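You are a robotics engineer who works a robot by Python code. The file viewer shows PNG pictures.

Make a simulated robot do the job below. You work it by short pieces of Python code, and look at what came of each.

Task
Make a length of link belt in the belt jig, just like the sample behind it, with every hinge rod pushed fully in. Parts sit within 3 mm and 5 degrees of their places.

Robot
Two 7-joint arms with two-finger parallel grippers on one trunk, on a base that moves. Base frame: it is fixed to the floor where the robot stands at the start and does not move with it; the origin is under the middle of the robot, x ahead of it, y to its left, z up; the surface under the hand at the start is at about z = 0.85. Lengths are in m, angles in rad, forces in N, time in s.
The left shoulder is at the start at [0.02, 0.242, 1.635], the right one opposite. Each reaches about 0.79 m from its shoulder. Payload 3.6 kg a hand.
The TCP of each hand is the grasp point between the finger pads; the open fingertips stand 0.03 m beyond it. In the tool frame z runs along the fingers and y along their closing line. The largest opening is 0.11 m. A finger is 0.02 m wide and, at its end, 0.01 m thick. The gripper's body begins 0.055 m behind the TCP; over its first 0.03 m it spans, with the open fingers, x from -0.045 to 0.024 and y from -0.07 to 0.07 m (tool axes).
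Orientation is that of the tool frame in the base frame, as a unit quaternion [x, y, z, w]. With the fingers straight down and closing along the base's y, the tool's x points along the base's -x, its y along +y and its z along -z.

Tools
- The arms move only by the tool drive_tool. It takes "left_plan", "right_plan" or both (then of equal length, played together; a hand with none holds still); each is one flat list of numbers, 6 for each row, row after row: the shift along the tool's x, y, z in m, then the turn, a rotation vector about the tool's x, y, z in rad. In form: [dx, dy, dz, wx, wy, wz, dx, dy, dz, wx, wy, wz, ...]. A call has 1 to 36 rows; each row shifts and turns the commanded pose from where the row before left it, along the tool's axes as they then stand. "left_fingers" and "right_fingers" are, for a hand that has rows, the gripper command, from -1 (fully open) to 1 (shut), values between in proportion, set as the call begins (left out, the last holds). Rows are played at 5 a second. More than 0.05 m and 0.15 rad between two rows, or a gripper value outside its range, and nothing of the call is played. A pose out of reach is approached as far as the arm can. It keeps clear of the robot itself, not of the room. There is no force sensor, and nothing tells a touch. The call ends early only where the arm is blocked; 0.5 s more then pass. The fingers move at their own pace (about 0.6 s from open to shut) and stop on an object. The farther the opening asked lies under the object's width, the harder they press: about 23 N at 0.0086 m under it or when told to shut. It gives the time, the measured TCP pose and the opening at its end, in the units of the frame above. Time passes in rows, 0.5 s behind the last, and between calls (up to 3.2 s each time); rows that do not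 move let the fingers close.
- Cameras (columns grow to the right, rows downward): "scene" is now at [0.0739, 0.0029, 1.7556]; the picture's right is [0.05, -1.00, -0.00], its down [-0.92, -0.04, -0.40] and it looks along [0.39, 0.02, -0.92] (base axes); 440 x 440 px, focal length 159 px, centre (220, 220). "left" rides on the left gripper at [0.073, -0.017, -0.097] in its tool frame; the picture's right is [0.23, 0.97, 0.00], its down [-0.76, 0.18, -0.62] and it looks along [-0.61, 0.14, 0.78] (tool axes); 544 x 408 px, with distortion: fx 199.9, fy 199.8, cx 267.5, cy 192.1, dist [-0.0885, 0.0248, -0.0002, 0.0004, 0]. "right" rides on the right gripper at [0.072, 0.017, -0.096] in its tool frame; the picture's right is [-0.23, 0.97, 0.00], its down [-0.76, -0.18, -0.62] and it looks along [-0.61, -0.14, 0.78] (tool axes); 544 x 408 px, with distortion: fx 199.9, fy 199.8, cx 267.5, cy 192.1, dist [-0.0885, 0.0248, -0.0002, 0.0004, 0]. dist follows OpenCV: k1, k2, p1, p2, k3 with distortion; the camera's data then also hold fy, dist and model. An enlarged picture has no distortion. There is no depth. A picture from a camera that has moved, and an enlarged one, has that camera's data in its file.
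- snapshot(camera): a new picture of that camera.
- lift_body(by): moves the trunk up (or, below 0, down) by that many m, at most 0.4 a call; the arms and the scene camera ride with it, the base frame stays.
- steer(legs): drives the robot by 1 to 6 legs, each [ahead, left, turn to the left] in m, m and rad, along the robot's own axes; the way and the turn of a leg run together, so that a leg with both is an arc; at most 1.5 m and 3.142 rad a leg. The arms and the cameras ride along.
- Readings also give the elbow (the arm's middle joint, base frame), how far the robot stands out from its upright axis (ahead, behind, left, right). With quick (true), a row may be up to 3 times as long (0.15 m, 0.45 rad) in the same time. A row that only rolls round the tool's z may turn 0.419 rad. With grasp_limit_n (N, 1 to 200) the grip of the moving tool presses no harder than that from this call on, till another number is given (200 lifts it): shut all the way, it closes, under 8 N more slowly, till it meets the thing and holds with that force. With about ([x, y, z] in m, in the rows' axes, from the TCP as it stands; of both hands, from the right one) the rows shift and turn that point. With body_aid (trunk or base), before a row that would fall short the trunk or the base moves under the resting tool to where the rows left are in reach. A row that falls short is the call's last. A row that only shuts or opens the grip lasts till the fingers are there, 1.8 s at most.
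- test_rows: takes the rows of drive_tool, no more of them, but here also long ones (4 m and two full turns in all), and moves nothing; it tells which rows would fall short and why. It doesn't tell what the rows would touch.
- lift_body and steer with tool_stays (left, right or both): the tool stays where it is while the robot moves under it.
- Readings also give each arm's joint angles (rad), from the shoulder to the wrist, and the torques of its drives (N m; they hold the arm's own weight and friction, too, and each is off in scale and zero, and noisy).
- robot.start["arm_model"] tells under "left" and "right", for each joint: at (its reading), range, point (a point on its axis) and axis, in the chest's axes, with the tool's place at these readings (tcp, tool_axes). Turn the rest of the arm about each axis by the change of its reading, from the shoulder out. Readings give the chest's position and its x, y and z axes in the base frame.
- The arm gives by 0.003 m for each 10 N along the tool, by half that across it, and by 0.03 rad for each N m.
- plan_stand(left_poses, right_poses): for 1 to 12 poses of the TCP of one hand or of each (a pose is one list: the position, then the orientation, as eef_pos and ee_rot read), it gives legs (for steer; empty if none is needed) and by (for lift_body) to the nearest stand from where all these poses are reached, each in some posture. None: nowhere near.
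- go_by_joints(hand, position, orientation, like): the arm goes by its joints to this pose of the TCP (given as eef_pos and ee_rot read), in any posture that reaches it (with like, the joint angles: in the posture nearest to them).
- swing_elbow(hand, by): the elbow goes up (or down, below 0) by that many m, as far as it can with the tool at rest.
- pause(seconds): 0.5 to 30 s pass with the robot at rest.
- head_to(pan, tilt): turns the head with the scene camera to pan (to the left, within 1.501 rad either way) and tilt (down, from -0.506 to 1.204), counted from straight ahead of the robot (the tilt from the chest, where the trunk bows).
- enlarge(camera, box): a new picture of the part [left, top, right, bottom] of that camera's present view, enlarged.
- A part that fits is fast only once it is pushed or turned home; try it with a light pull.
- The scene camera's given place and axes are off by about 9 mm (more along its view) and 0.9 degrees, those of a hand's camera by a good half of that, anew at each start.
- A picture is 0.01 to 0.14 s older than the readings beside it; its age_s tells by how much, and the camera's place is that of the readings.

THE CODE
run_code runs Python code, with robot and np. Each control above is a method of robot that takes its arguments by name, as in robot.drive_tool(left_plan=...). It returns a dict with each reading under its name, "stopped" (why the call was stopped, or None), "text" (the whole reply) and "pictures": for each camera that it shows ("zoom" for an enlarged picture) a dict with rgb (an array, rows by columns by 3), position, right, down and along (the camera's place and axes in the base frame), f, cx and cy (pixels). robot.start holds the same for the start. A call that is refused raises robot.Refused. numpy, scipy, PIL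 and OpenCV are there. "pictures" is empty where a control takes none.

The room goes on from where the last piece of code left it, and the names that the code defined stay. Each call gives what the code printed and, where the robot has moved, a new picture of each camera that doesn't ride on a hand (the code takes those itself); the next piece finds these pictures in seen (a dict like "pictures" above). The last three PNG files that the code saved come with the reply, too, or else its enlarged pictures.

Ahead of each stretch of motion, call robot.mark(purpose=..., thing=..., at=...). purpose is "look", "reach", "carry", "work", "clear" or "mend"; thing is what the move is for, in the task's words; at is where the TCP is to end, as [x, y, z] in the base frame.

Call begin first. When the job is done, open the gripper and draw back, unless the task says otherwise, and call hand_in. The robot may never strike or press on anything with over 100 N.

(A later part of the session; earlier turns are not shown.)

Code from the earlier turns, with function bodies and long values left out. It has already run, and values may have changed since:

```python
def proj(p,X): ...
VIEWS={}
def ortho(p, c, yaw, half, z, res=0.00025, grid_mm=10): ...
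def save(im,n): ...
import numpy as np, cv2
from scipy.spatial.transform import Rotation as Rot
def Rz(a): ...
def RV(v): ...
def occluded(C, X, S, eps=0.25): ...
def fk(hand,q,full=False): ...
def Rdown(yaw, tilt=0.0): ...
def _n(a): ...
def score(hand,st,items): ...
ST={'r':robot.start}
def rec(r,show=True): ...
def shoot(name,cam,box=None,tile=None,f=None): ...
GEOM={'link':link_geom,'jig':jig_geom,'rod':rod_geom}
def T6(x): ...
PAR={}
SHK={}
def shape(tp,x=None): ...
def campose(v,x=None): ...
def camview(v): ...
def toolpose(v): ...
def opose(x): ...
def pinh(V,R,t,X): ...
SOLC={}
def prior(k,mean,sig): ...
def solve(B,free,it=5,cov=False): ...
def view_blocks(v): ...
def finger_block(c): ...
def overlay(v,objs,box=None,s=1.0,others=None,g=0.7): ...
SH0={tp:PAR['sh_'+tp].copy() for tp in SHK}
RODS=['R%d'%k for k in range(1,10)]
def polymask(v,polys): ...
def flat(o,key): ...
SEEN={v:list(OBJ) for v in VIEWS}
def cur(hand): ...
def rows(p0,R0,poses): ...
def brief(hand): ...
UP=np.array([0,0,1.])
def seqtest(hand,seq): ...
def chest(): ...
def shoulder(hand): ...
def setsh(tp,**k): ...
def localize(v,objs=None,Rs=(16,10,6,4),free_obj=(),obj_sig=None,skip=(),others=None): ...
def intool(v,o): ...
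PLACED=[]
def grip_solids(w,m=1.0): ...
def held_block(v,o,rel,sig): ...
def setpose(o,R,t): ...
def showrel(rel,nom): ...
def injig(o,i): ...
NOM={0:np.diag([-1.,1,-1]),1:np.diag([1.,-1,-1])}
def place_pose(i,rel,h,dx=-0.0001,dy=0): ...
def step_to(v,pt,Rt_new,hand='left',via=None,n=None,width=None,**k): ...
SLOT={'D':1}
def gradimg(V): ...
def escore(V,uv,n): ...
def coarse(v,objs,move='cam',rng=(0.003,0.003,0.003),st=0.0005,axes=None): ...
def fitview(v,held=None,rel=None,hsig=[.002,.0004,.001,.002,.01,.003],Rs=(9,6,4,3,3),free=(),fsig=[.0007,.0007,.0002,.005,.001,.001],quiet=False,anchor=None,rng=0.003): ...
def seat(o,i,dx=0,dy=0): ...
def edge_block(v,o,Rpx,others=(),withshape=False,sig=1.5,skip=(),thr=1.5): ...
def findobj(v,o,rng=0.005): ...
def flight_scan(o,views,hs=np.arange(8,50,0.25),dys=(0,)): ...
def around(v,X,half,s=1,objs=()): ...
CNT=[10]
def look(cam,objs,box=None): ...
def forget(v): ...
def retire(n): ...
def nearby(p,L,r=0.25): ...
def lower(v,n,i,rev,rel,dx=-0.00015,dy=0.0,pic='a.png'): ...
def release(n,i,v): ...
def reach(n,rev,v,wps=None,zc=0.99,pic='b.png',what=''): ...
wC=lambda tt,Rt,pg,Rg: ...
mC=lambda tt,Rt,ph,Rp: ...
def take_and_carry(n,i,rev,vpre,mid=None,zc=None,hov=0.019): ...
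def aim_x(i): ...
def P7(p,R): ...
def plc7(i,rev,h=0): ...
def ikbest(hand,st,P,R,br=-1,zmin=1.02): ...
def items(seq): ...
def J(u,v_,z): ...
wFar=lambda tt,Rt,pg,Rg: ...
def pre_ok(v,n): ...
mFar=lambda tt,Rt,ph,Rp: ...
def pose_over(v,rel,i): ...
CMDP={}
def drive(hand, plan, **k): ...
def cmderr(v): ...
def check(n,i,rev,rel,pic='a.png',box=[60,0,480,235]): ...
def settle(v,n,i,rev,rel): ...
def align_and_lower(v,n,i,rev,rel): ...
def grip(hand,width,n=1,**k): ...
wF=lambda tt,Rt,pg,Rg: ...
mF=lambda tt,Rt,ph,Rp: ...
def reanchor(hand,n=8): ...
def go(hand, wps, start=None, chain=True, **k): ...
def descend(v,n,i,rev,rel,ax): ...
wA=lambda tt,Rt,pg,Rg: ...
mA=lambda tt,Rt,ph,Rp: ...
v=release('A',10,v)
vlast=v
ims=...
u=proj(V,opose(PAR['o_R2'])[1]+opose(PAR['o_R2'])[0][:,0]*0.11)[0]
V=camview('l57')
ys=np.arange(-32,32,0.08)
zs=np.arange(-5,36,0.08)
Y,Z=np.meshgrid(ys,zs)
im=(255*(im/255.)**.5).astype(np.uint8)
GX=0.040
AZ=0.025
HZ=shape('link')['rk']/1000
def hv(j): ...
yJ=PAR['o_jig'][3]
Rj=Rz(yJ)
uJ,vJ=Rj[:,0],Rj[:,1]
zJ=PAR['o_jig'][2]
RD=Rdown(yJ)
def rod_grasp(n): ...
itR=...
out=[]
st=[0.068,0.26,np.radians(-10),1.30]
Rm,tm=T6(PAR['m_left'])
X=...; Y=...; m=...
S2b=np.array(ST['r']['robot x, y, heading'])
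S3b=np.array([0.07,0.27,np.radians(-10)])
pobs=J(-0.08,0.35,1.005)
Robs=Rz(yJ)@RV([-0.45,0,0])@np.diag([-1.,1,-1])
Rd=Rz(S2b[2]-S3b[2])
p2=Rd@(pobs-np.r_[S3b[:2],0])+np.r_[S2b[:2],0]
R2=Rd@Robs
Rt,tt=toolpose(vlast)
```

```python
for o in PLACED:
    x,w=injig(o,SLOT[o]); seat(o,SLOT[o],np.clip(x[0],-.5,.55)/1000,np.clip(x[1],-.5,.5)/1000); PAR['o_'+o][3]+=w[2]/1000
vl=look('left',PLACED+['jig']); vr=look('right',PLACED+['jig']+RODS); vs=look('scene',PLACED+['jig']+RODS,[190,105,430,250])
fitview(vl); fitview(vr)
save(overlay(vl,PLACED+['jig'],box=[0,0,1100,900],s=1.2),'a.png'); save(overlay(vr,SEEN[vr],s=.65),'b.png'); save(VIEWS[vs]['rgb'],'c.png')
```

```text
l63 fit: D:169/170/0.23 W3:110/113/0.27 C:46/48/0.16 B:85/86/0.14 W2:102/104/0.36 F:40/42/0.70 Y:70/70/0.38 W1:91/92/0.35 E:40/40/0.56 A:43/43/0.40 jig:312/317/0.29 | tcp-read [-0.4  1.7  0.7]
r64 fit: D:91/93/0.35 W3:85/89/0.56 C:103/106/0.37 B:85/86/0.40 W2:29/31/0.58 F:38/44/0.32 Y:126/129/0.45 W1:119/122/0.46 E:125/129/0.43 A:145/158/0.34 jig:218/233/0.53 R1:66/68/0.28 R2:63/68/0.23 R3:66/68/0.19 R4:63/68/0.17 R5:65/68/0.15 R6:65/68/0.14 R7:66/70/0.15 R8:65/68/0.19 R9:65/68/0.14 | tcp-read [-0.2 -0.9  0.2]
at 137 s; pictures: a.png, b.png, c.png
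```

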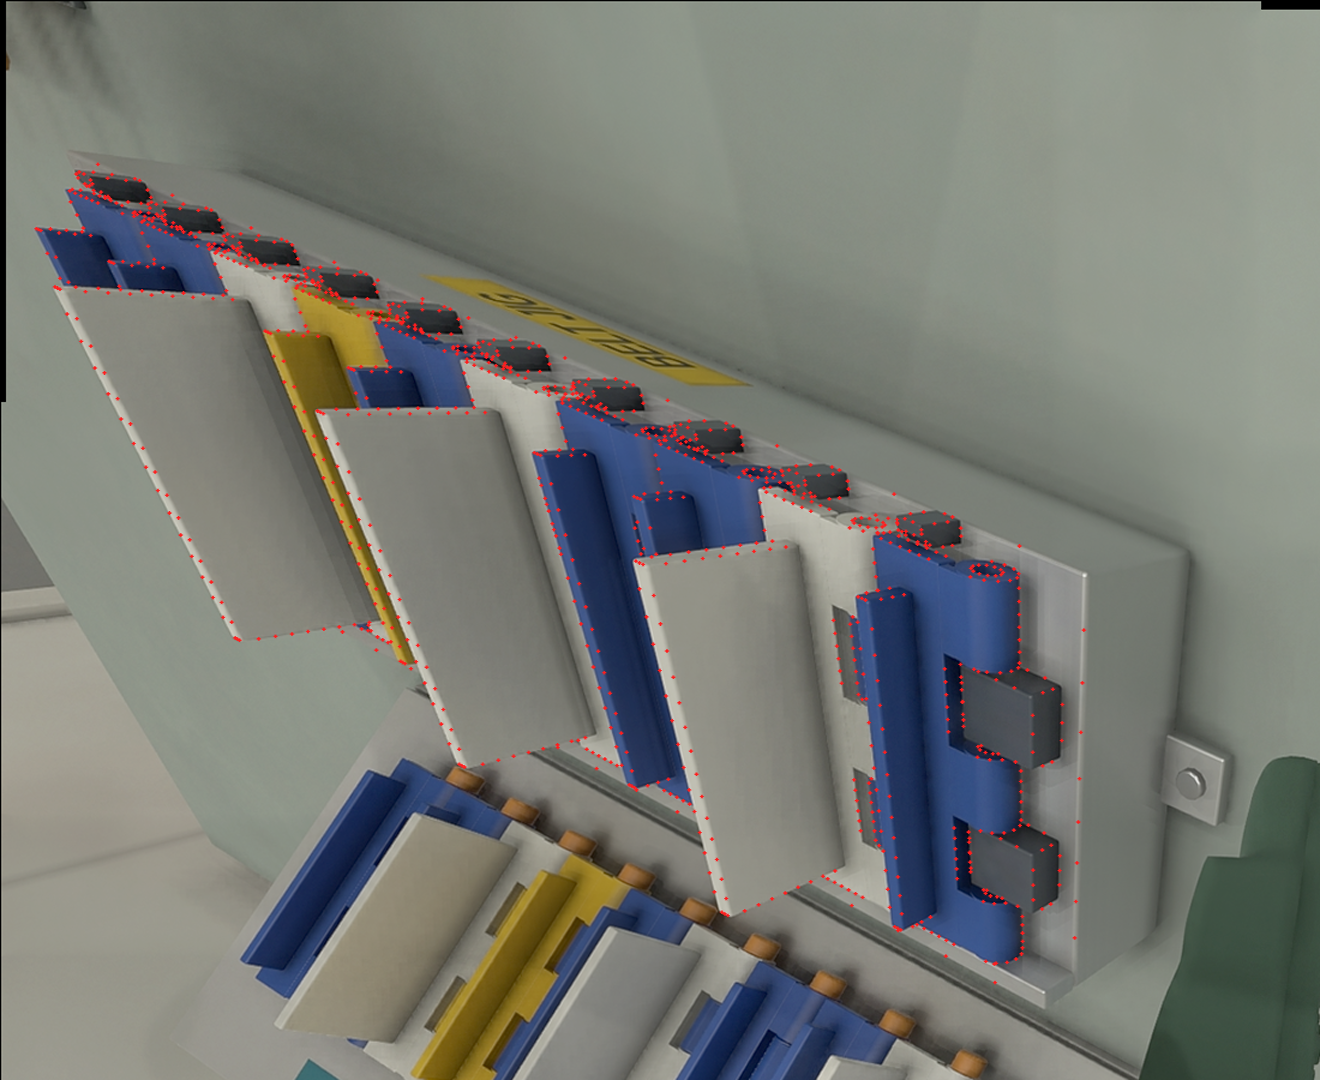

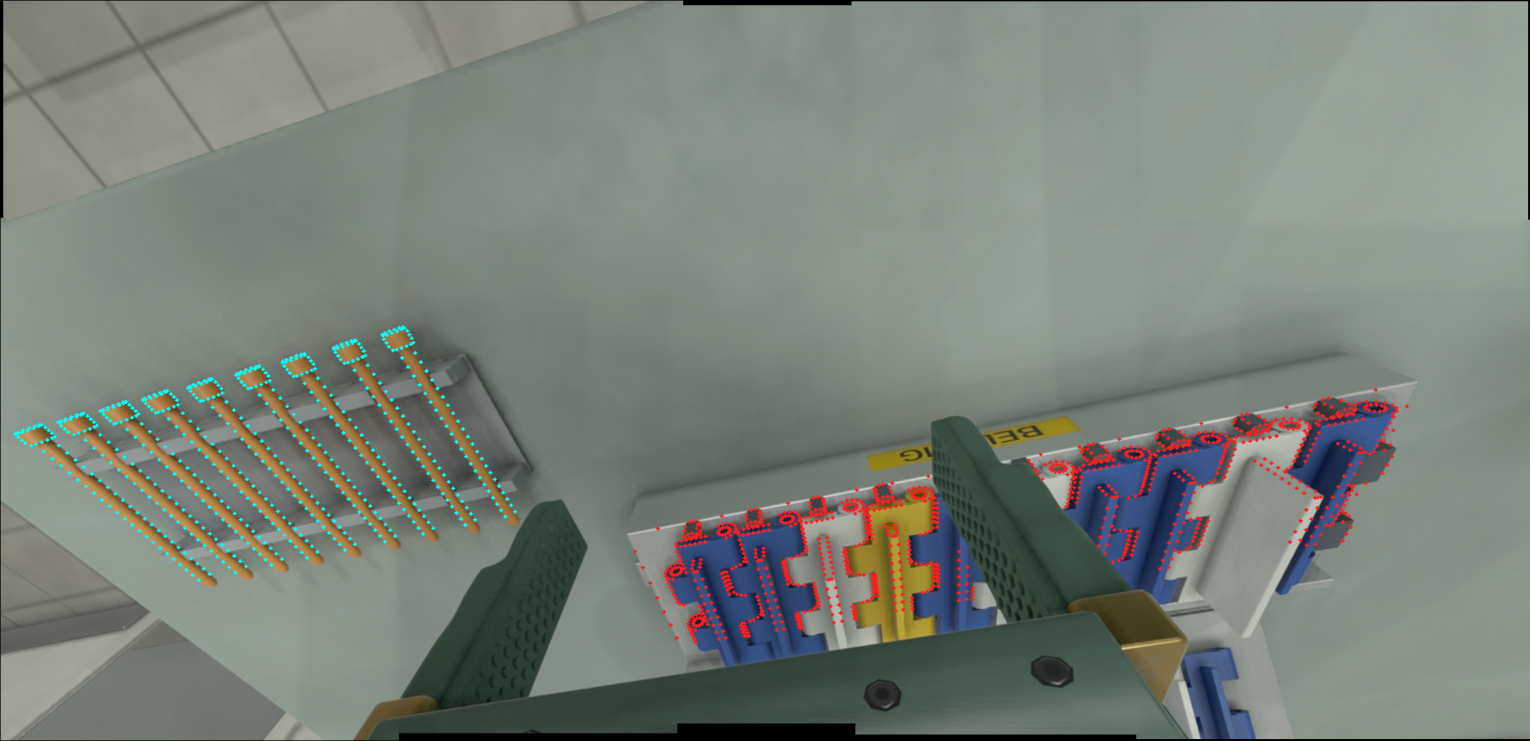

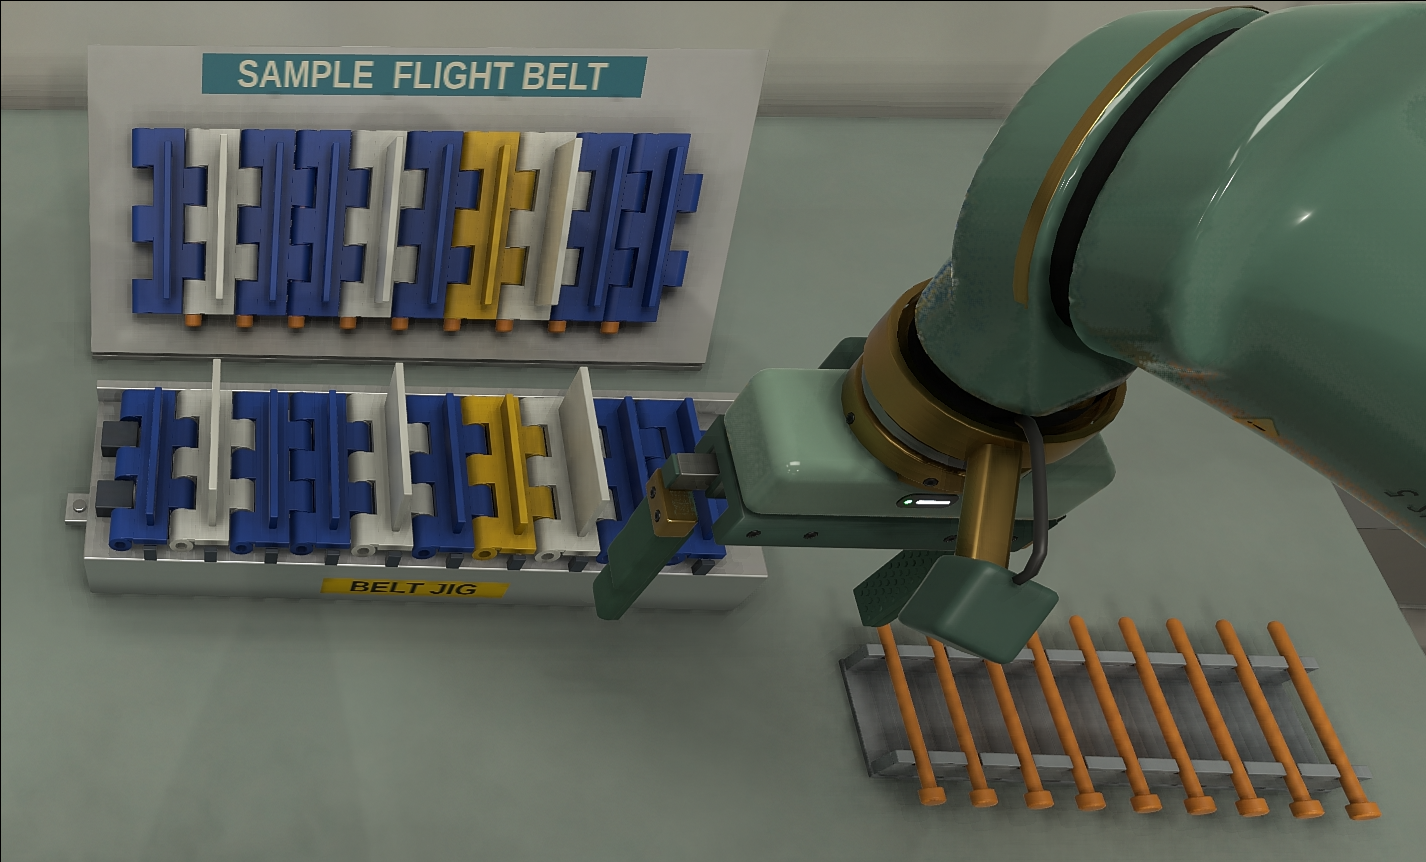

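```python
polymask(vs,[[(585,620),(640,470),(750,360),(950,240),(1000,0),(1426,0),(1426,560),(1120,400),(1120,540),(1065,560),(1065,610),(1010,670),(850,635),(850,555),(720,555),(690,545),(625,625)]])
fitview(vs,rng=0.002)
cmderr(vr); Rt,tt=toolpose(vr); pg,Rg=rod_grasp('R1')
ps=[(pg+UP*.05,Rg),(pg,Rg),(pg+UP*.03,Rg)]+[(J(u,hv(1),zJ+HZ+AZ),RD) for u in(-.15,-.075,-.14,-.072)]+[(rod_grasp('R9')[0]+UP*.03,Rg),(rod_grasp('R9')[0],Rg),(J(-.15,hv(9),zJ+HZ+AZ),RD),(J(-.072,hv(9),zJ+HZ+AZ),RD)]
print(robot.test_rows(right_plan=rows(tt,Rt,ps))['text'])
robot.mark(purpose='reach',thing='hinge rod 1',at=[float(x) for x in pg])
go('right',[(pg+UP*0.06,Rg),(pg,Rg,0.018)],width=0.018,blend=0.04,hold=1)
RACK=list(RODS[:9]); DONE={}
v=look('right',RACK+['jig','A','E']); fitview(v); cmderr(v)
print('rod in tool',intool(v,'R1')[1]*1000,Rot.from_matrix(intool(v,'R1')[0]@NOM[0].T).as_rotvec()*1000)
save(overlay(v,SEEN[v],s=.65),'a.png')
```

```text
s65 fit: D:189/189/0.32 W3:178/179/0.28 C:168/169/0.49 B:165/165/0.43 W2:169/172/0.23 F:148/149/0.29 Y:152/153/0.21 W1:151/151/0.13 E:77/77/0.44 A:34/34/0.34 jig:296/296/0.30 R1:59/61/0.16 R2:58/58/0.10 R3:55/55/0.13 R4:61/62/0.14 R5:67/68/0.16 R6:67/68/0.13 R7:65/68/0.15 R8:68/70/0.14 R9:71/71/0.11 | tcp-read 
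  seen-commanded [0. 0. 0. 0. 0. 0.]
every row is in reach
11 rows; off mm [-0.7 -0.9 -0.5] mrad [ 0.  0. -0.]
t 139.7 right tcp [0.3244, -0.1989, 0.8988] w 0.0178 q [0.03, 1.101, -0.318, 1.892, 1.524, -1.7, 0.955] elbow [0.0454, -0.2444, 1.1516] chest [0.0922, 0.2688, 1.3004]
r66 fit: R1:46/51/0.80 R2:38/41/0.58 R3:56/61/0.34 R4:57/63/0.30 R5:56/63/0.36 R6:57/64/0.35 R7:59/66/0.27 R8:55/59/0.29 R9:32/35/0.19 | tcp-read [-0.1  0.3  0.9]
  seen-commanded [-0.76 -0.74  0.37 -1.26  0.15 -0.71]
rod in tool [39.2338  0.7453 25.3767] [-1.2589 -0.1556 -0.7065]
at 140 s; pictures: scene, a.png
```

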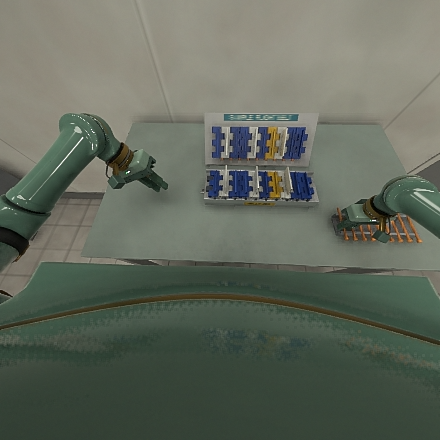

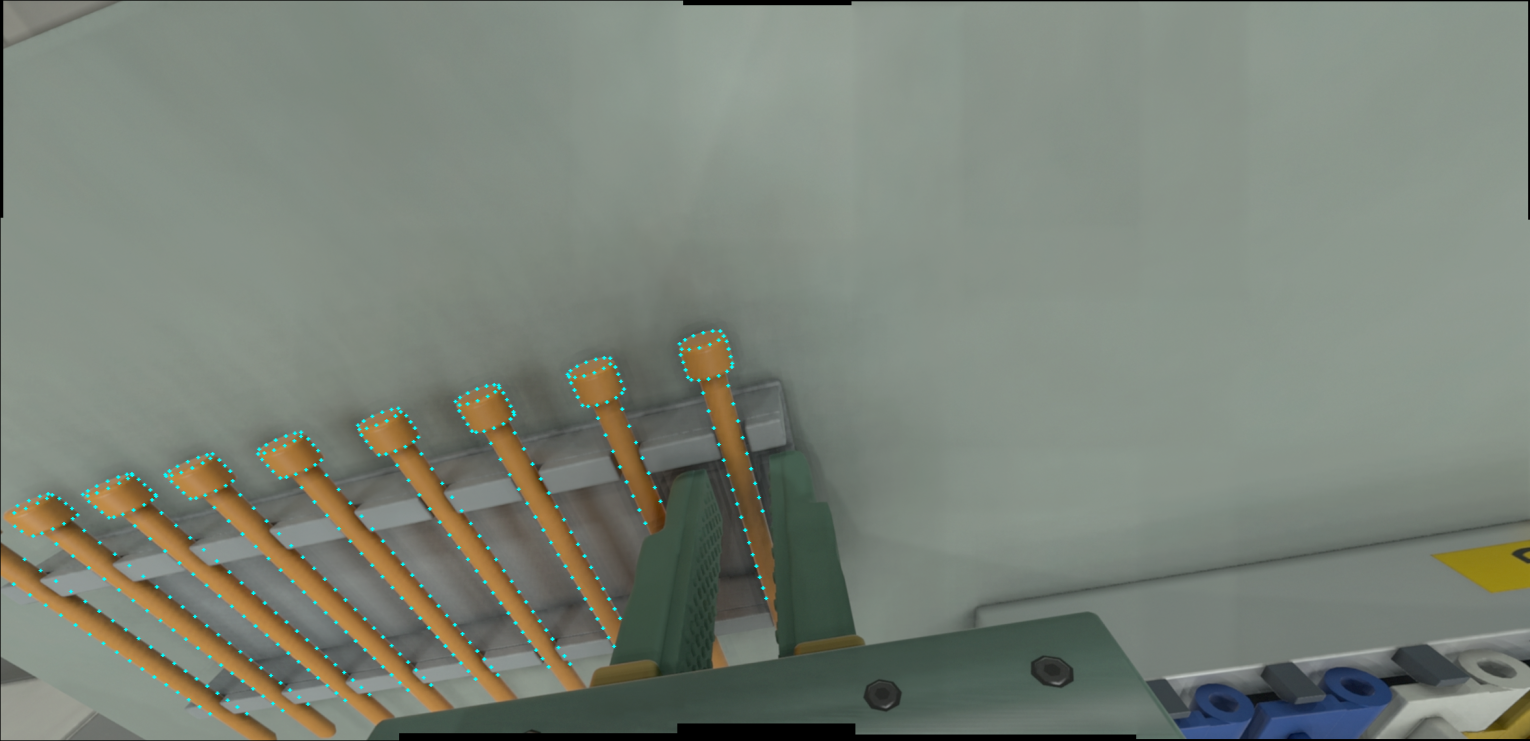

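```python
def rod_geom(q,g,kind=None):
    r=q['rr']; h=q['rh']; lh=q['lh']; L=q['L']; b=q['bv']
    g.cyls(0,L-3,0,0,r); g.cyls(-lh+b*.5,0,0,0,h-0.1)
    g.sil(1,L-5,0,0,r,40,'shaft'); g.sil(-lh+1,-0.5,0,0,h,4,'head')
    g.arc(0,0,0,h,0,2*np.pi,20,'hrim'); g.arc(-lh,0,0,h-b,0,2*np.pi,20,'hend'); g.arc(L,0,0,2.0,0,2*np.pi,10,'tip')
GEOM['rod']=rod_geom; SHK['rod'].append('bv'); PAR['sh_rod']=np.r_[PAR['sh_rod'],0.5]; SH0['rod']=np.r_[SH0['rod'],0.5]; SOLC.clear()
rv=['r0','r1','r2','r64','r66','s65','s0','l0']
for R in(5,4,3):
    B=[finger_block('right'),prior('c_right',np.zeros(6),[.005,.005,.012,.008,.008,.008]),prior('sh_rod',SH0['rod'],[1,1,1,2,.5])]; E=[]
    for a in rv:
        B+=view_blocks(a)
        for o in SEEN[a]:
            if o in RODS or o=='jig' or (a in('r64','s65') and o in PLACED) or (a in rv[:3]+rv[-2:] and o.endswith('0')):
                b=edge_block(a,o,R*(0.6 if a[0]=='s' else 1),[n for n in SEEN[a] if n not in RODS] if o not in RODS else [],o in RODS,sig=2.5 if a[0]=='s' else 1.5)
                if b: E.append(b)
    for o in RACK: B.append(flat(o,'rack'))
    sd=solve(B+E,['v_'+a for a in rv]+['o_'+o for o in RACK]+['rack','m_right','c_right','sh_rod'],it=3,cov=True)
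print(shape('rod'),PAR['rack'],sd['rack'],PAR['m_right'],PAR['c_right'])
print([(b['o'],np.median(abs(b['f'](*[PAR[k] for k in b['keys']])/b['w'])).round(2)) for b in E if b['v']=='r66'])
for o in RACK: print(o,(Rj.T@(PAR['o_'+o][:3]-PAR['o_jig'][:3])*1000).round(2),round((PAR['o_'+o][3]-yJ)*1000,1))
print('rod in tool',intool(v,'R1')[1]*1000)
vpre=v; rel0=intool(vpre,'R1'); retire('R1'); RACK.remove('R1')
r=grip('right',0.0)
RB=[100,60,440,235]
v=look('right',RACK[:5]+['R1'],RB); rel=fitview(v,'R1',(RV([0,Rot.from_matrix(rel0[0]@NOM[0].T).as_rotvec()[1],0])@NOM[0],rel0[1]*[1,0,1]),hsig=[.002,.001,.0003,.001,.002,.01]); showrel(rel,NOM[0]); cmderr(v)
save(overlay(v,SEEN[v],box=[450,150,1050,740],s=1.6),'a.png')
```

```text
{'rr': np.float64(3.368222719684749), 'rh': np.float64(5.850136111407485), 'lh': np.float64(7.859177106108619), 'L': np.float64(118.12965188204548), 'bv': np.float64(1.1256939756608961)} [0.8743] [0.0002] [ 0.082   0.0221 -0.1033 -0.475  -0.5971  1.726 ] [ 0.0025 -0.0033 -0.013   0.0061  0.0015  0.0023]
[('R1', np.float64(0.58)), ('R2', np.float64(0.23)), ('R3', np.float64(0.22)), ('R4', np.float64(0.2)), ('R5', np.float64(0.19)), ('R6', np.float64(0.24)), ('R7', np.float64(0.22)), ('R8', np.float64(0.21)), ('R9', np.float64(0.11))]
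R1 [-195.05 -290.78  -19.66] -0.5
R2 [-195.02 -319.65  -19.66] -0.3
R3 [-194.99 -350.81  -19.67] -0.2
R4 [-194.98 -379.69  -19.67] 0.4
R5 [-194.96 -410.81  -19.68] -0.2
R6 [-194.97 -440.83  -19.66] -0.2
R7 [-194.93 -469.75  -19.66] 0.2
R8 [-194.88 -499.77  -19.67] 0.1
R9 [-194.93 -530.86  -19.7 ] 0.6
rod in tool [39.3433  0.7634 25.3632]
t 140.3 right tcp [0.3231, -0.1982, 0.8991] w 0.0058 q [0.031, 1.1, -0.319, 1.892, 1.524, -1.7, 0.955] elbow [0.0454, -0.2444, 1.1516] chest [0.0923, 0.2691, 1.3004]
r67 fit: R2:73/73/0.22 R3:101/101/0.26 R4:91/94/0.21 R5:58/61/0.20 R6:26/26/0.15 R1:57/57/0.68 | tcp-read [1.8 0.5 0.3]
 in hand mm [39.57 -0.31 25.26] mrad [-0.  -0.6 -5.8]
  seen-commanded [-0.25  0.25  0.05  2.15  0.   -0.6 ]
at 140 s; pictures: scene, a.png
```

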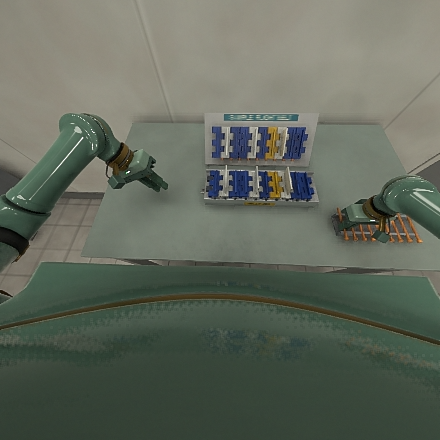

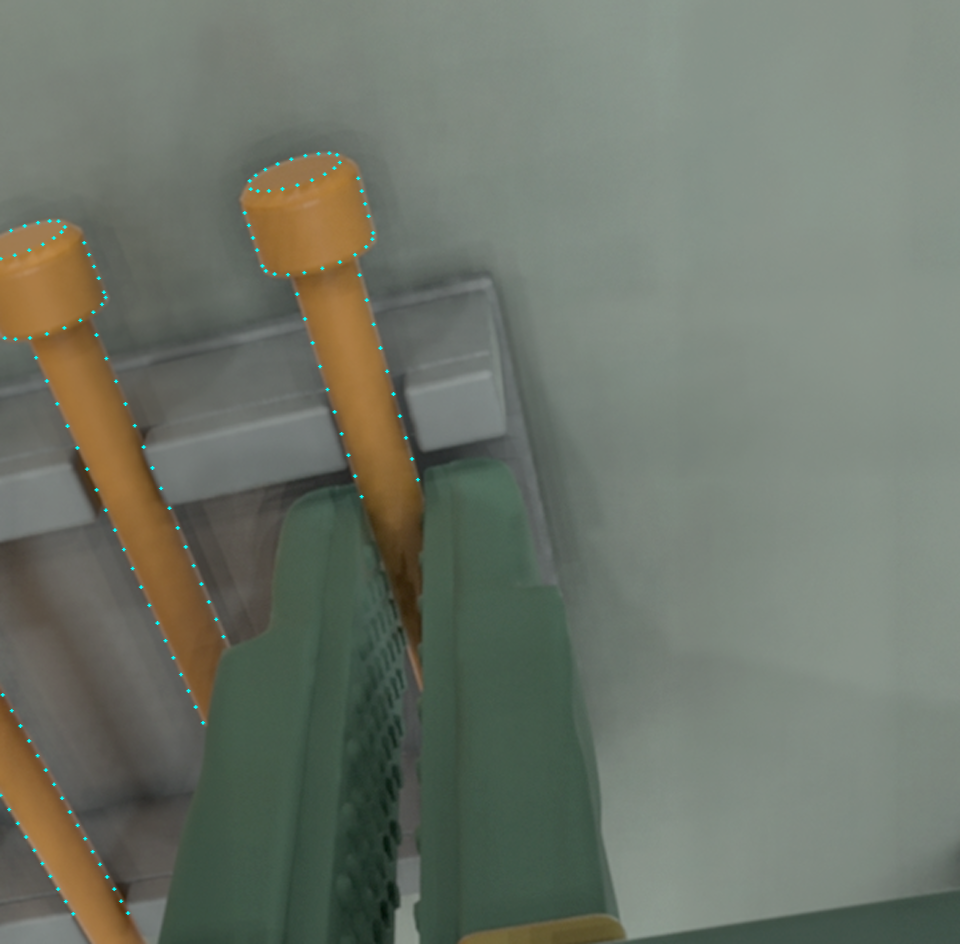

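```python
BY={s_:o for o,s_ in SLOT.items()}
def bore(j):
    # entry of hinge j (the near knuckle of link j+1), and the mean line of both links' bores
    q=shape('link'); Ra,ta=opose(PAR['o_'+BY[j+1]]); e=ta+Ra@np.array([-q['W']/2,q['P']/2,q['rk']])/1000
    e[2]=zJ+HZ; return e
RL=0.1185
def tip_pose(j,rel,d,off=(0,0)):
    # tool pose with the rod's tip d inside the bore
    Rt=Rj@rel[0].T; e=bore(j); e=e+vJ*(off[0]-0.3*((e-PAR['o_jig'][:3])@vJ-hv(j)))+UP*off[1]
    return e+uJ*(d-RL)-Rt@rel[1],Rt
def clean_rel(rel):
    w=Rot.from_matrix(rel[0]@NOM[0].T).as_rotvec(); return RV([0,w[1],0])@NOM[0],rel[1]*[1,0,1]
rel=clean_rel(rel)
def carry_rod(n,j,rel):
    p,R=CMDP['right']; pp,Rp=tip_pose(j,rel,-0.004); back=pp-uJ*0.017
    robot.mark(purpose='carry',thing='hinge rod %d to its bore'%j,at=[float(x) for x in pp])
    top=np.r_[p[:2],pp[2]+0.003]
    go('right',[(p+UP*0.012,R),(top,None),(back+UP*0.001,Rp),(pp,Rp,0.008)],blend=0.016,hold=1)
VL=vl
def left_zoom(X,half=22):
    # a sharp picture round X from the resting left hand
    V=VIEWS[VL]; Rc,tc=campose(VL); Y=Rc.T@(X-tc); r2=(Y[0]**2+Y[1]**2)/Y[2]**2; k=1-.0885*r2+.0248*r2*r2; u=267.5+199.9*k*Y[0]/Y[2]; w=192.1+199.8*k*Y[1]/Y[2]
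    x0=int(np.clip(u-68,0,400)); y0=int(np.clip(w-58,0,300)); CNT[0]+=1; a='l%d'%CNT[0]
    shoot(a,'left',[x0,y0,x0+136,y0+116],(92,69),f=1000); PAR['v_'+a]=PAR['v_'+VL].copy(); return a
def check_tip(n,j,rel):
    nb=[o for o in PLACED if abs(SLOT[o]-j-.5)<3]
    v=look('right',nb+['jig',n]); r2=fitview(v,n,rel,hsig=[.001,.0005,.0003,.001,.002,.01]); showrel(r2,NOM[0]); cmderr(v); forget(v)
    Rt,tt=toolpose(v); setpose(n,Rt@rel[0],tt+Rt@rel[1]); Ro,to=opose(PAR['o_'+n]); tip=to+Ro[:,0]*RL
    print(' own camera: tip - bore',(Rj.T@(tip-bore(j))*1000).round(2),'dir mrad',(Rj.T@Ro[:,0]*1000)[1:].round(1))
    a=left_zoom(tip-uJ*0.02); SEEN[a]=PLACED+['jig']; fitview(a,rng=0.001,Rs=(5,4,3),quiet=True); SEEN[a]=PLACED+['jig',n]
    V=VIEWS[a]; Rc,tc=campose(a); d=_n(tip-tc); up=_n(np.cross(np.cross(d,UP),d)-uJ*(np.cross(np.cross(d,UP),d)@uJ)); up=_n(np.cross(uJ,d)); up*=np.sign(up[2])
    # edges of the front 40 mm of the shaft, by colour
    im=V['rgb'].astype(np.float32); org=cv2.GaussianBlur((im[...,0]-im[...,2])/(im.sum(-1)+30),(0,0),0.8); offs=[]
    S_=np.arange(-7,7.01,0.05)/1000
    for b in np.arange(0.007,0.05,0.002):
        P=tip-Ro[:,0]*b+S_[:,None]*up; m=pinh(V,Rc,tc,P).astype(np.float32); pr=cv2.remap(org,m[:,0:1],m[:,1:2],cv2.INTER_LINEAR)[:,0]
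        ins=np.where(pr>0.5*(np.percentile(pr,90)+np.percentile(pr,15)))[0]
        if pr.max()>0.2 and len(ins) and 0.0058<S_[ins[-1]]-S_[ins[0]]<0.0078: offs.append((b,(S_[ins[-1]]+S_[ins[0]])/2))
    offs=np.array(offs); dz=None
    if len(offs)>5:
        k=np.polyfit(offs[:,0],offs[:,1],1); dz=k[1]/up[2]; print(' side camera: tip higher than that by %.2f mm, pitch up %.1f mrad (%d cuts)'%(dz*1000,-k[0]/up[2]*1000,len(offs)))
    save(np.vstack([cv2.resize(overlay(v,SEEN[v],box=[500,250,1900,1100],s=.75),(1050,638)),around(a,tip-uJ*0.015,(210,130),2.5,[n])]),'a.png'); forget(a)
    return v,Rj.T@(tip-bore(j)),dz
carry_rod('R1',1,rel)
v,et,dz=check_tip('R1',1,rel)
```

```text
17 rows; off mm [ 0.2 -1.  -0.9] mrad [ 1.9 -0.7 -1.4]
t 144.0 right tcp [0.4155, 0.2348, 0.9257] w 0.0058 q [0.677, 0.066, -1.108, 1.693, 1.511, -2.4, 2.133] elbow [0.2578, 0.0011, 1.0508] chest [0.0922, 0.2691, 1.3008]
r68 fit: R1:57/57/0.43 | tcp-read [0.2 0.  0.2]
 in hand mm [39.47 -0.22 25.31] mrad [ 0.  -0.8  0.2]
  seen-commanded [ 0.54 -0.89 -0.71  4.24  0.26 -0.8 ]
 own camera: tip - bore [-3.46 -0.69 -0.73] dir mrad [-0.8 -0.3]
 side camera: tip higher than that by 0.63 mm, pitch up 2.9 mrad (22 cuts)
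at 144 s; pictures: scene, a.png
```

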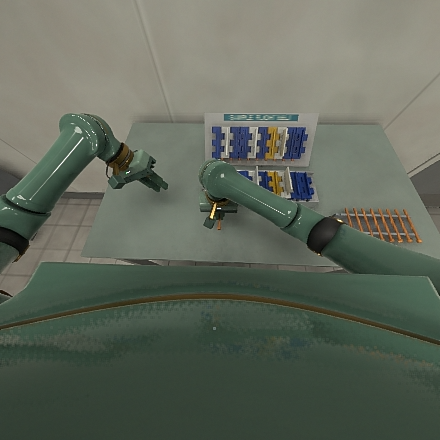

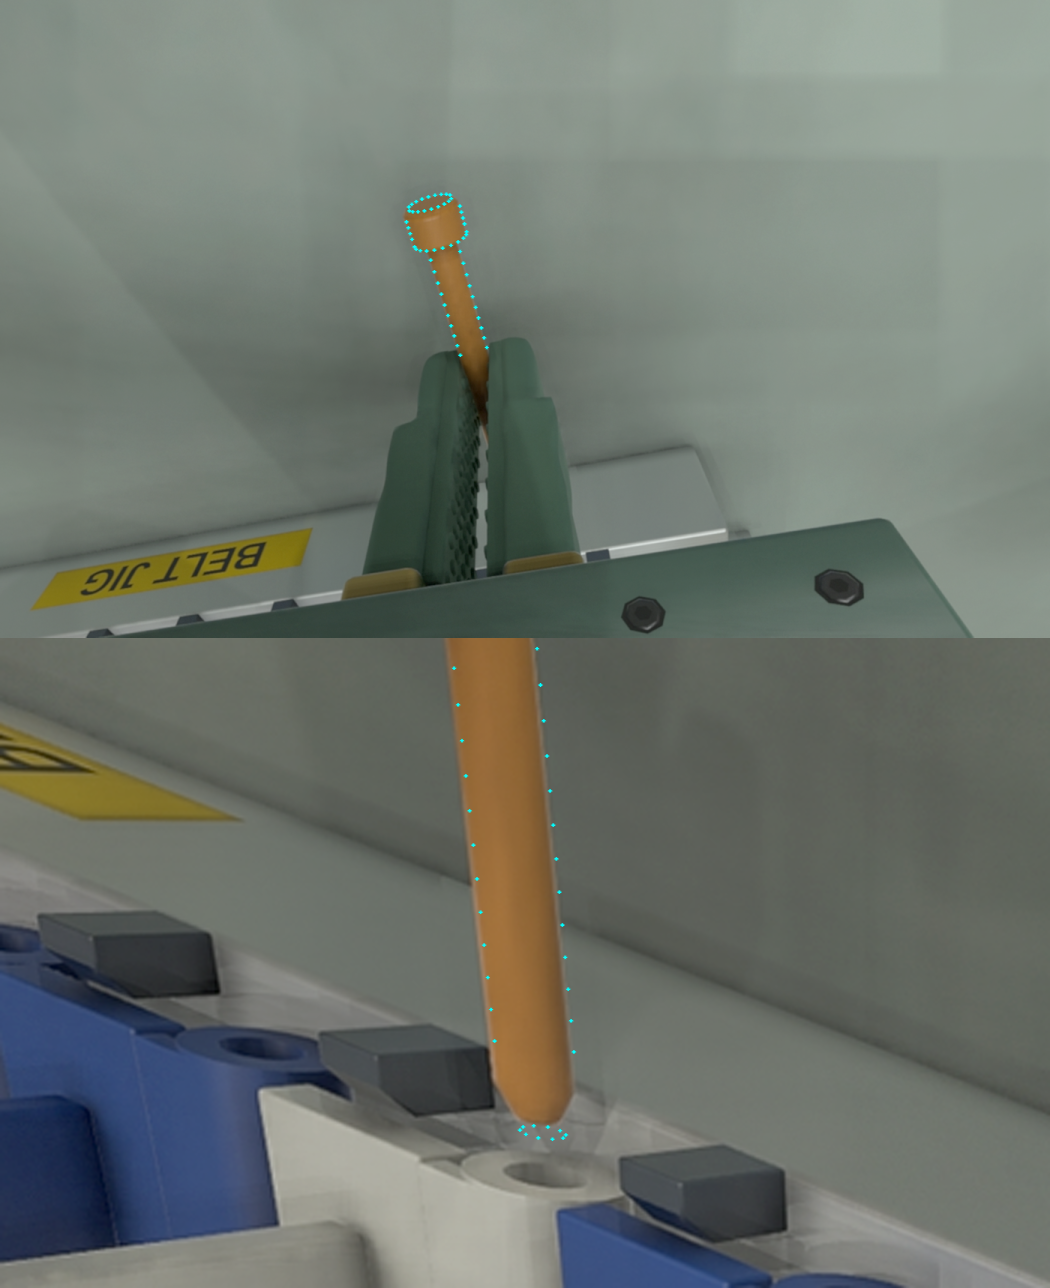

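```python
def arm_mask(v,hand='right',with_fingers=True):
    V=VIEWS[v]; Rc,tc=campose(v); c,Rb=chest(); q=ST['r'][hand+'_joint angles']; P,Rt,ax,pt=fk(hand,q,True); pt=pt@Rb.T+c; p,R=cur(hand)
    m=np.zeros(V['rgb'].shape[:2],np.uint8)
    def hull(X):
        if (((X-tc)@Rc)[:,2]<0.02).any(): return
        cv2.fillConvexPoly(m,cv2.convexHull(pinh(V,Rc,tc,X).clip(-9000,9000).astype(np.int32)),1)
    sph=np.array([[a,b,c_] for a in(-1,0,1) for b in(-1,0,1) for c_ in(-1,0,1) if (a,b,c_)!=(0,0,0)],float); sph/=np.linalg.norm(sph,axis=1)[:,None]
    for a,b,r_ in[(pt[3],pt[5],0.062),(pt[5],p-R[:,2]*0.12,0.06),((pt[1]+pt[3])/2,pt[3],0.07)]: hull(np.vstack([a+sph*r_,b+sph*r_]))
    w=ST['r'][hand+'_width']/2
    for bx in[(-.048,.027,-.075,.075,-.13,-.052),(-.012,.012,-w-.016,w+.016,-.06,.032),(.0,.112,-.004,.048,-.15,-.082)]:
        hull(np.array([[x,y,z] for x in bx[:2] for y in bx[2:4] for z in bx[4:]])@R.T+p)
    V['mask']=m>0
def scene_jig(extra=()):
    a=look('scene',PLACED+['jig']+list(extra),[196,160,332,236]); solve(view_blocks(a),['v_'+a],it=2); arm_mask(a); fitview(a,rng=0.002,Rs=(4,3,2,2),quiet=True); return a
def joint_tip(n,j,rel,v,a,sc):
    for x in(a,sc): SEEN[x]=[o for o in SEEN[x] if o!=n]+[n]
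    for R in(5,4,3):
        B=view_blocks(v)+[held_block(v,n,rel,[.0005,.0003,.0003,.001,.002,.003])]; E=[]
        for x,r_ in((v,R),(a,R*1.4),(sc,R*0.6)):
            for o in (SEEN[x] if x==v else [n]):
                b=edge_block(x,o,r_,SEEN[x],skip=('tip',),sig=1.5)
                if b: E.append(b)
        solve(B+E,['v_'+v,'o_'+n],it=3)
    Ro,to=opose(PAR['o_'+n]); e=Rj.T@(to+Ro[:,0]*RL-bore(j)); dr=(Rj.T@Ro[:,0])[1:]
    print(' joint:',' '.join('%s/%s:%d/%.2f'%(b['v'],b['o'],len(b['m']),np.median(abs(b['f'](*[PAR[k] for k in b['keys']])/b['w']))) for b in E))
    print(' TIP - bore mm',(e*1000).round(2),'direction mrad',(dr*1000).round(1)); return e,dr
a='l%d'%CNT[0]; arm_mask(a); sc=scene_jig()
e,dr=joint_tip('R1',1,rel,v,a,sc)
im=overlay(sc,SEEN[sc],s=1.6); im[cv2.resize(VIEWS[sc]['mask'].astype(np.uint8),im.shape[1::-1])>0]//=2; save(im,'a.png')
```

```text
joint: r68/R1:57/0.45 l69/R1:42/0.32 s70/R1:27/0.22
 TIP - bore mm [-3.85 -1.01 -0.38] direction mrad [-2.8  1.2]
at 144 s; pictures: a.png
```

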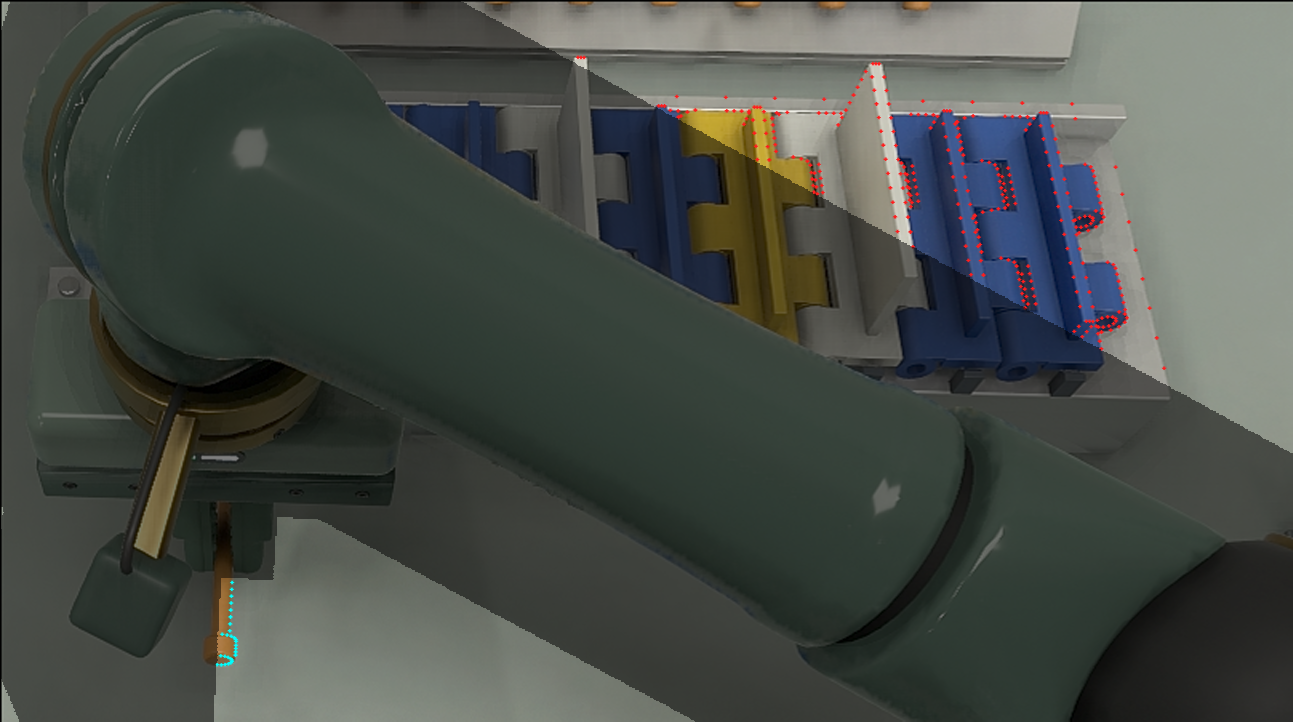

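```python
def feed(n,j,rel,e,dr):
    p,R=CMDP['right']; p=p.copy(); d0=e[0]
    # turn about the tip so that the rod runs along the bore, and centre the tip
    tipc=p+R@(rel[1]+rel[0][:,0]*RL); dR=RV(0.7*(-dr[0]*UP+dr[1]*vJ)); R1=dR@R; tipc=tipc-vJ*e[1]-UP*e[2]
    ds=[d0+0.001,-0.0005,0.003,0.008,0.017,0.029,0.042,0.053,0.0595]
    ps=[(tipc+uJ*(d-d0)-R1@(rel[1]+rel[0][:,0]*RL),R1) for d in ds]
    robot.mark(purpose='work',thing='hinge rod %d: feed it into the knuckles'%j,at=[float(x) for x in ps[-1][0]])
    r=drive('right',rows(p,R,ps)); print(r['text'] if r['stopped'] else '',end=''); brief('right')
    return see_rod(n,j,rel)
def see_rod(n,j,rel=None,pic='a.png',box=[300,150,1900,1050]):
    nb=[o for o in PLACED if abs(SLOT[o]-j-.5)<4]; dn_=[o for o in DONE if abs(DONE[o]-j)<4 and o!=n]
    v=look('right',nb+['jig',n]+dn_)
    if rel is not None:
        r2=fitview(v,n,rel,hsig=[.003,.0005,.0005,.001,.01,.01],free=nb,fsig=[.0005,.0005,.0005,.005,.01,.002]); showrel(r2,NOM[0])
    else:
        fitview(v,free=nb,fsig=[.0005,.0005,.0005,.005,.01,.002],anchor=nb+['jig'],quiet=True)
        coarse(v,[n],'obj',rng=(0.004,0.001,0),st=0.00025,axes=Rj)
        for R in(6,4,3):
            b=edge_block(v,n,R,SEEN[v])
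            if b: solve([b,prior('o_'+n,PAR['o_'+n],[.002,.001,.0002,.003,.001,.003])],['o_'+n],it=3)
    cmderr(v); Ro,to=opose(PAR['o_'+n])
    print(' under-head - bore mm',(Rj.T@(to-bore(j))*1000).round(2),'| links',' '.join('%d:%s'%(SLOT[o],injig(o,SLOT[o])[0].round(1)) for o in sorted(nb,key=SLOT.get) if abs(SLOT[o]-j-.5)<2))
    if pic: save(overlay(v,SEEN[v],box=box,s=.8),pic)
    forget(v); return v
v=feed('R1',1,rel,np.array([-0.0042,-0.00085,-0.00035]),np.array([-0.0015,0.001]))
```

```text
t 146.6 right tcp [0.4771, 0.2251, 0.9272] w 0.0058 q [0.771, 0.005, -1.03, 1.45, 1.442, -2.276, 1.895] elbow [0.2834, 0.0127, 1.0731] chest [0.0924, 0.269, 1.3008]
r71 fit: D:46/49/0.31 C:49/51/0.40 B:54/59/0.35 W2:54/59/0.30 jig:234/280/0.40 R1:57/57/0.44 | tcp-read [ 0.2 -0.   0. ]
 in hand mm [39.49 -0.16 25.25] mrad [-0.  -3.8 -1.6]
  seen-commanded [-0.79 -0.52  0.27  4.18  1.94 -2.58]
 under-head - bore mm [-59.55   0.4    0.79] | links 1:[ 0.3 -0.1  0.2] 2:[ 0.6 -0.5  0. ] 3:[-0.1 -0.  -0. ]
at 147 s; pictures: scene, a.png
```

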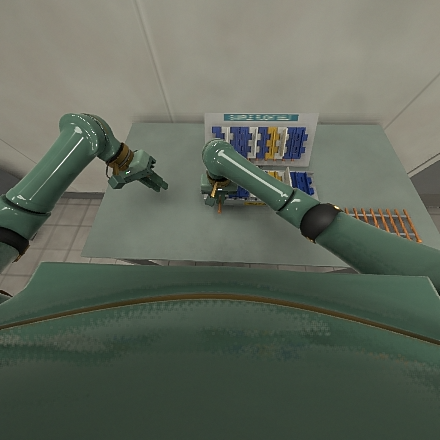

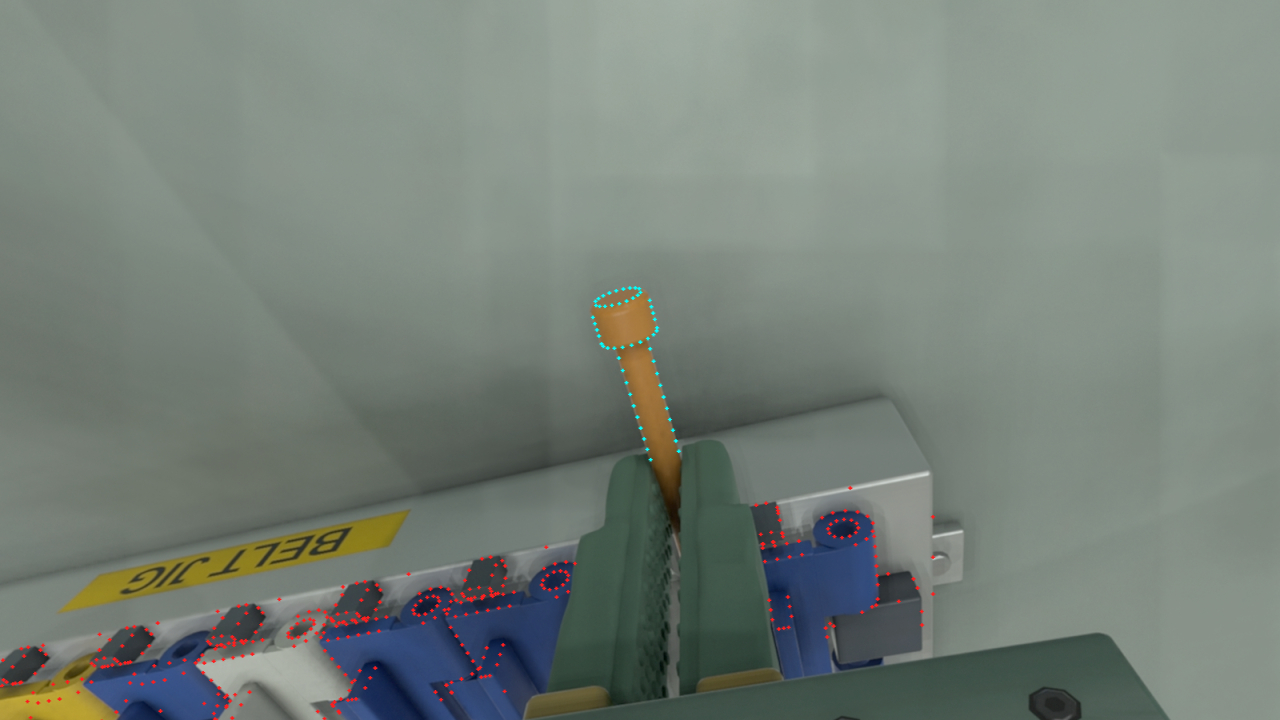

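```python
LH=0.0079; FW=0.0100
def behind(n,j,v):
    Rt,tt=toolpose(v); Ro,to=opose(PAR['o_'+n]); p,R=CMDP['right']
    back=(tt-to)@uJ+LH+FW+0.0035
    robot.mark(purpose='reach',thing='head of hinge rod %d'%j,at=[float(x) for x in p-uJ*back])
    grip('right',0.018)
    go('right',[(p-uJ*back,R)],v=0.03)
    grip('right',0.0)
def push(n,j,over,gap=0.0035):
    p,R=CMDP['right']; to=PAR['o_'+n][:3]; dist=gap+(bore(j)-to)@uJ+over
    robot.mark(purpose='work',thing='hinge rod %d: push it fully in'%j,at=[float(x) for x in p+uJ*dist])
    ds=[0.003,0.008]+list(np.linspace(0.008,dist-0.009,5)[1:])+[dist-0.0045,dist-0.002,dist]
    r=drive('right',rows(p,R,[(p+uJ*d,R) for d in ds])); print(r['text'] if r['stopped'] else '',end=''); brief('right'); print(r['right_joint torques'])
behind('R1',1,v)
Ro,to=opose(PAR['o_R1']); a=left_zoom(to+uJ*0.025); SEEN[a]=PLACED+['jig','R1']
v2=look('right',['R1','jig']); fitview(v2,anchor=['R1']); cmderr(v2); print('head in tool',intool(v2,'R1')[1]*1000)
save(overlay(a,[],s=1.2),'a.png'); save(overlay(v2,['R1'],box=[700,400,1600,1050],s=1),'b.png')
```

```text
t 147.2 right tcp [0.4774, 0.2244, 0.9279] w 0.0174 q [0.773, 0.005, -1.03, 1.449, 1.443, -2.278, 1.895] elbow [0.2855, 0.0108, 1.0733] chest [0.0923, 0.269, 1.3008]
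4 rows; off mm [-0.7 -0.4  0.4] mrad [ 1.8 -1.4 -4.5]
t 148.4 right tcp [0.4174, 0.2356, 0.9274] w 0.0174 q [0.681, 0.061, -1.101, 1.684, 1.515, -2.405, 2.131] elbow [0.2596, 0.0001, 1.0502] chest [0.0923, 0.269, 1.3006]
t 149.4 right tcp [0.4179, 0.2358, 0.9279] w 0.0 q [0.682, 0.059, -1.101, 1.682, 1.518, -2.407, 2.133] elbow [0.2596, 0.0001, 1.0502] chest [0.0923, 0.269, 1.3006]
r73 fit:  | tcp-read [-0.2 -0.1  0.7]
  seen-commanded [-0.32 -0.44  1.62  3.94 -0.01 -2.42]
head in tool [-20.9721  -0.1586  26.4521]
at 149 s; pictures: scene, a.png, b.png
```

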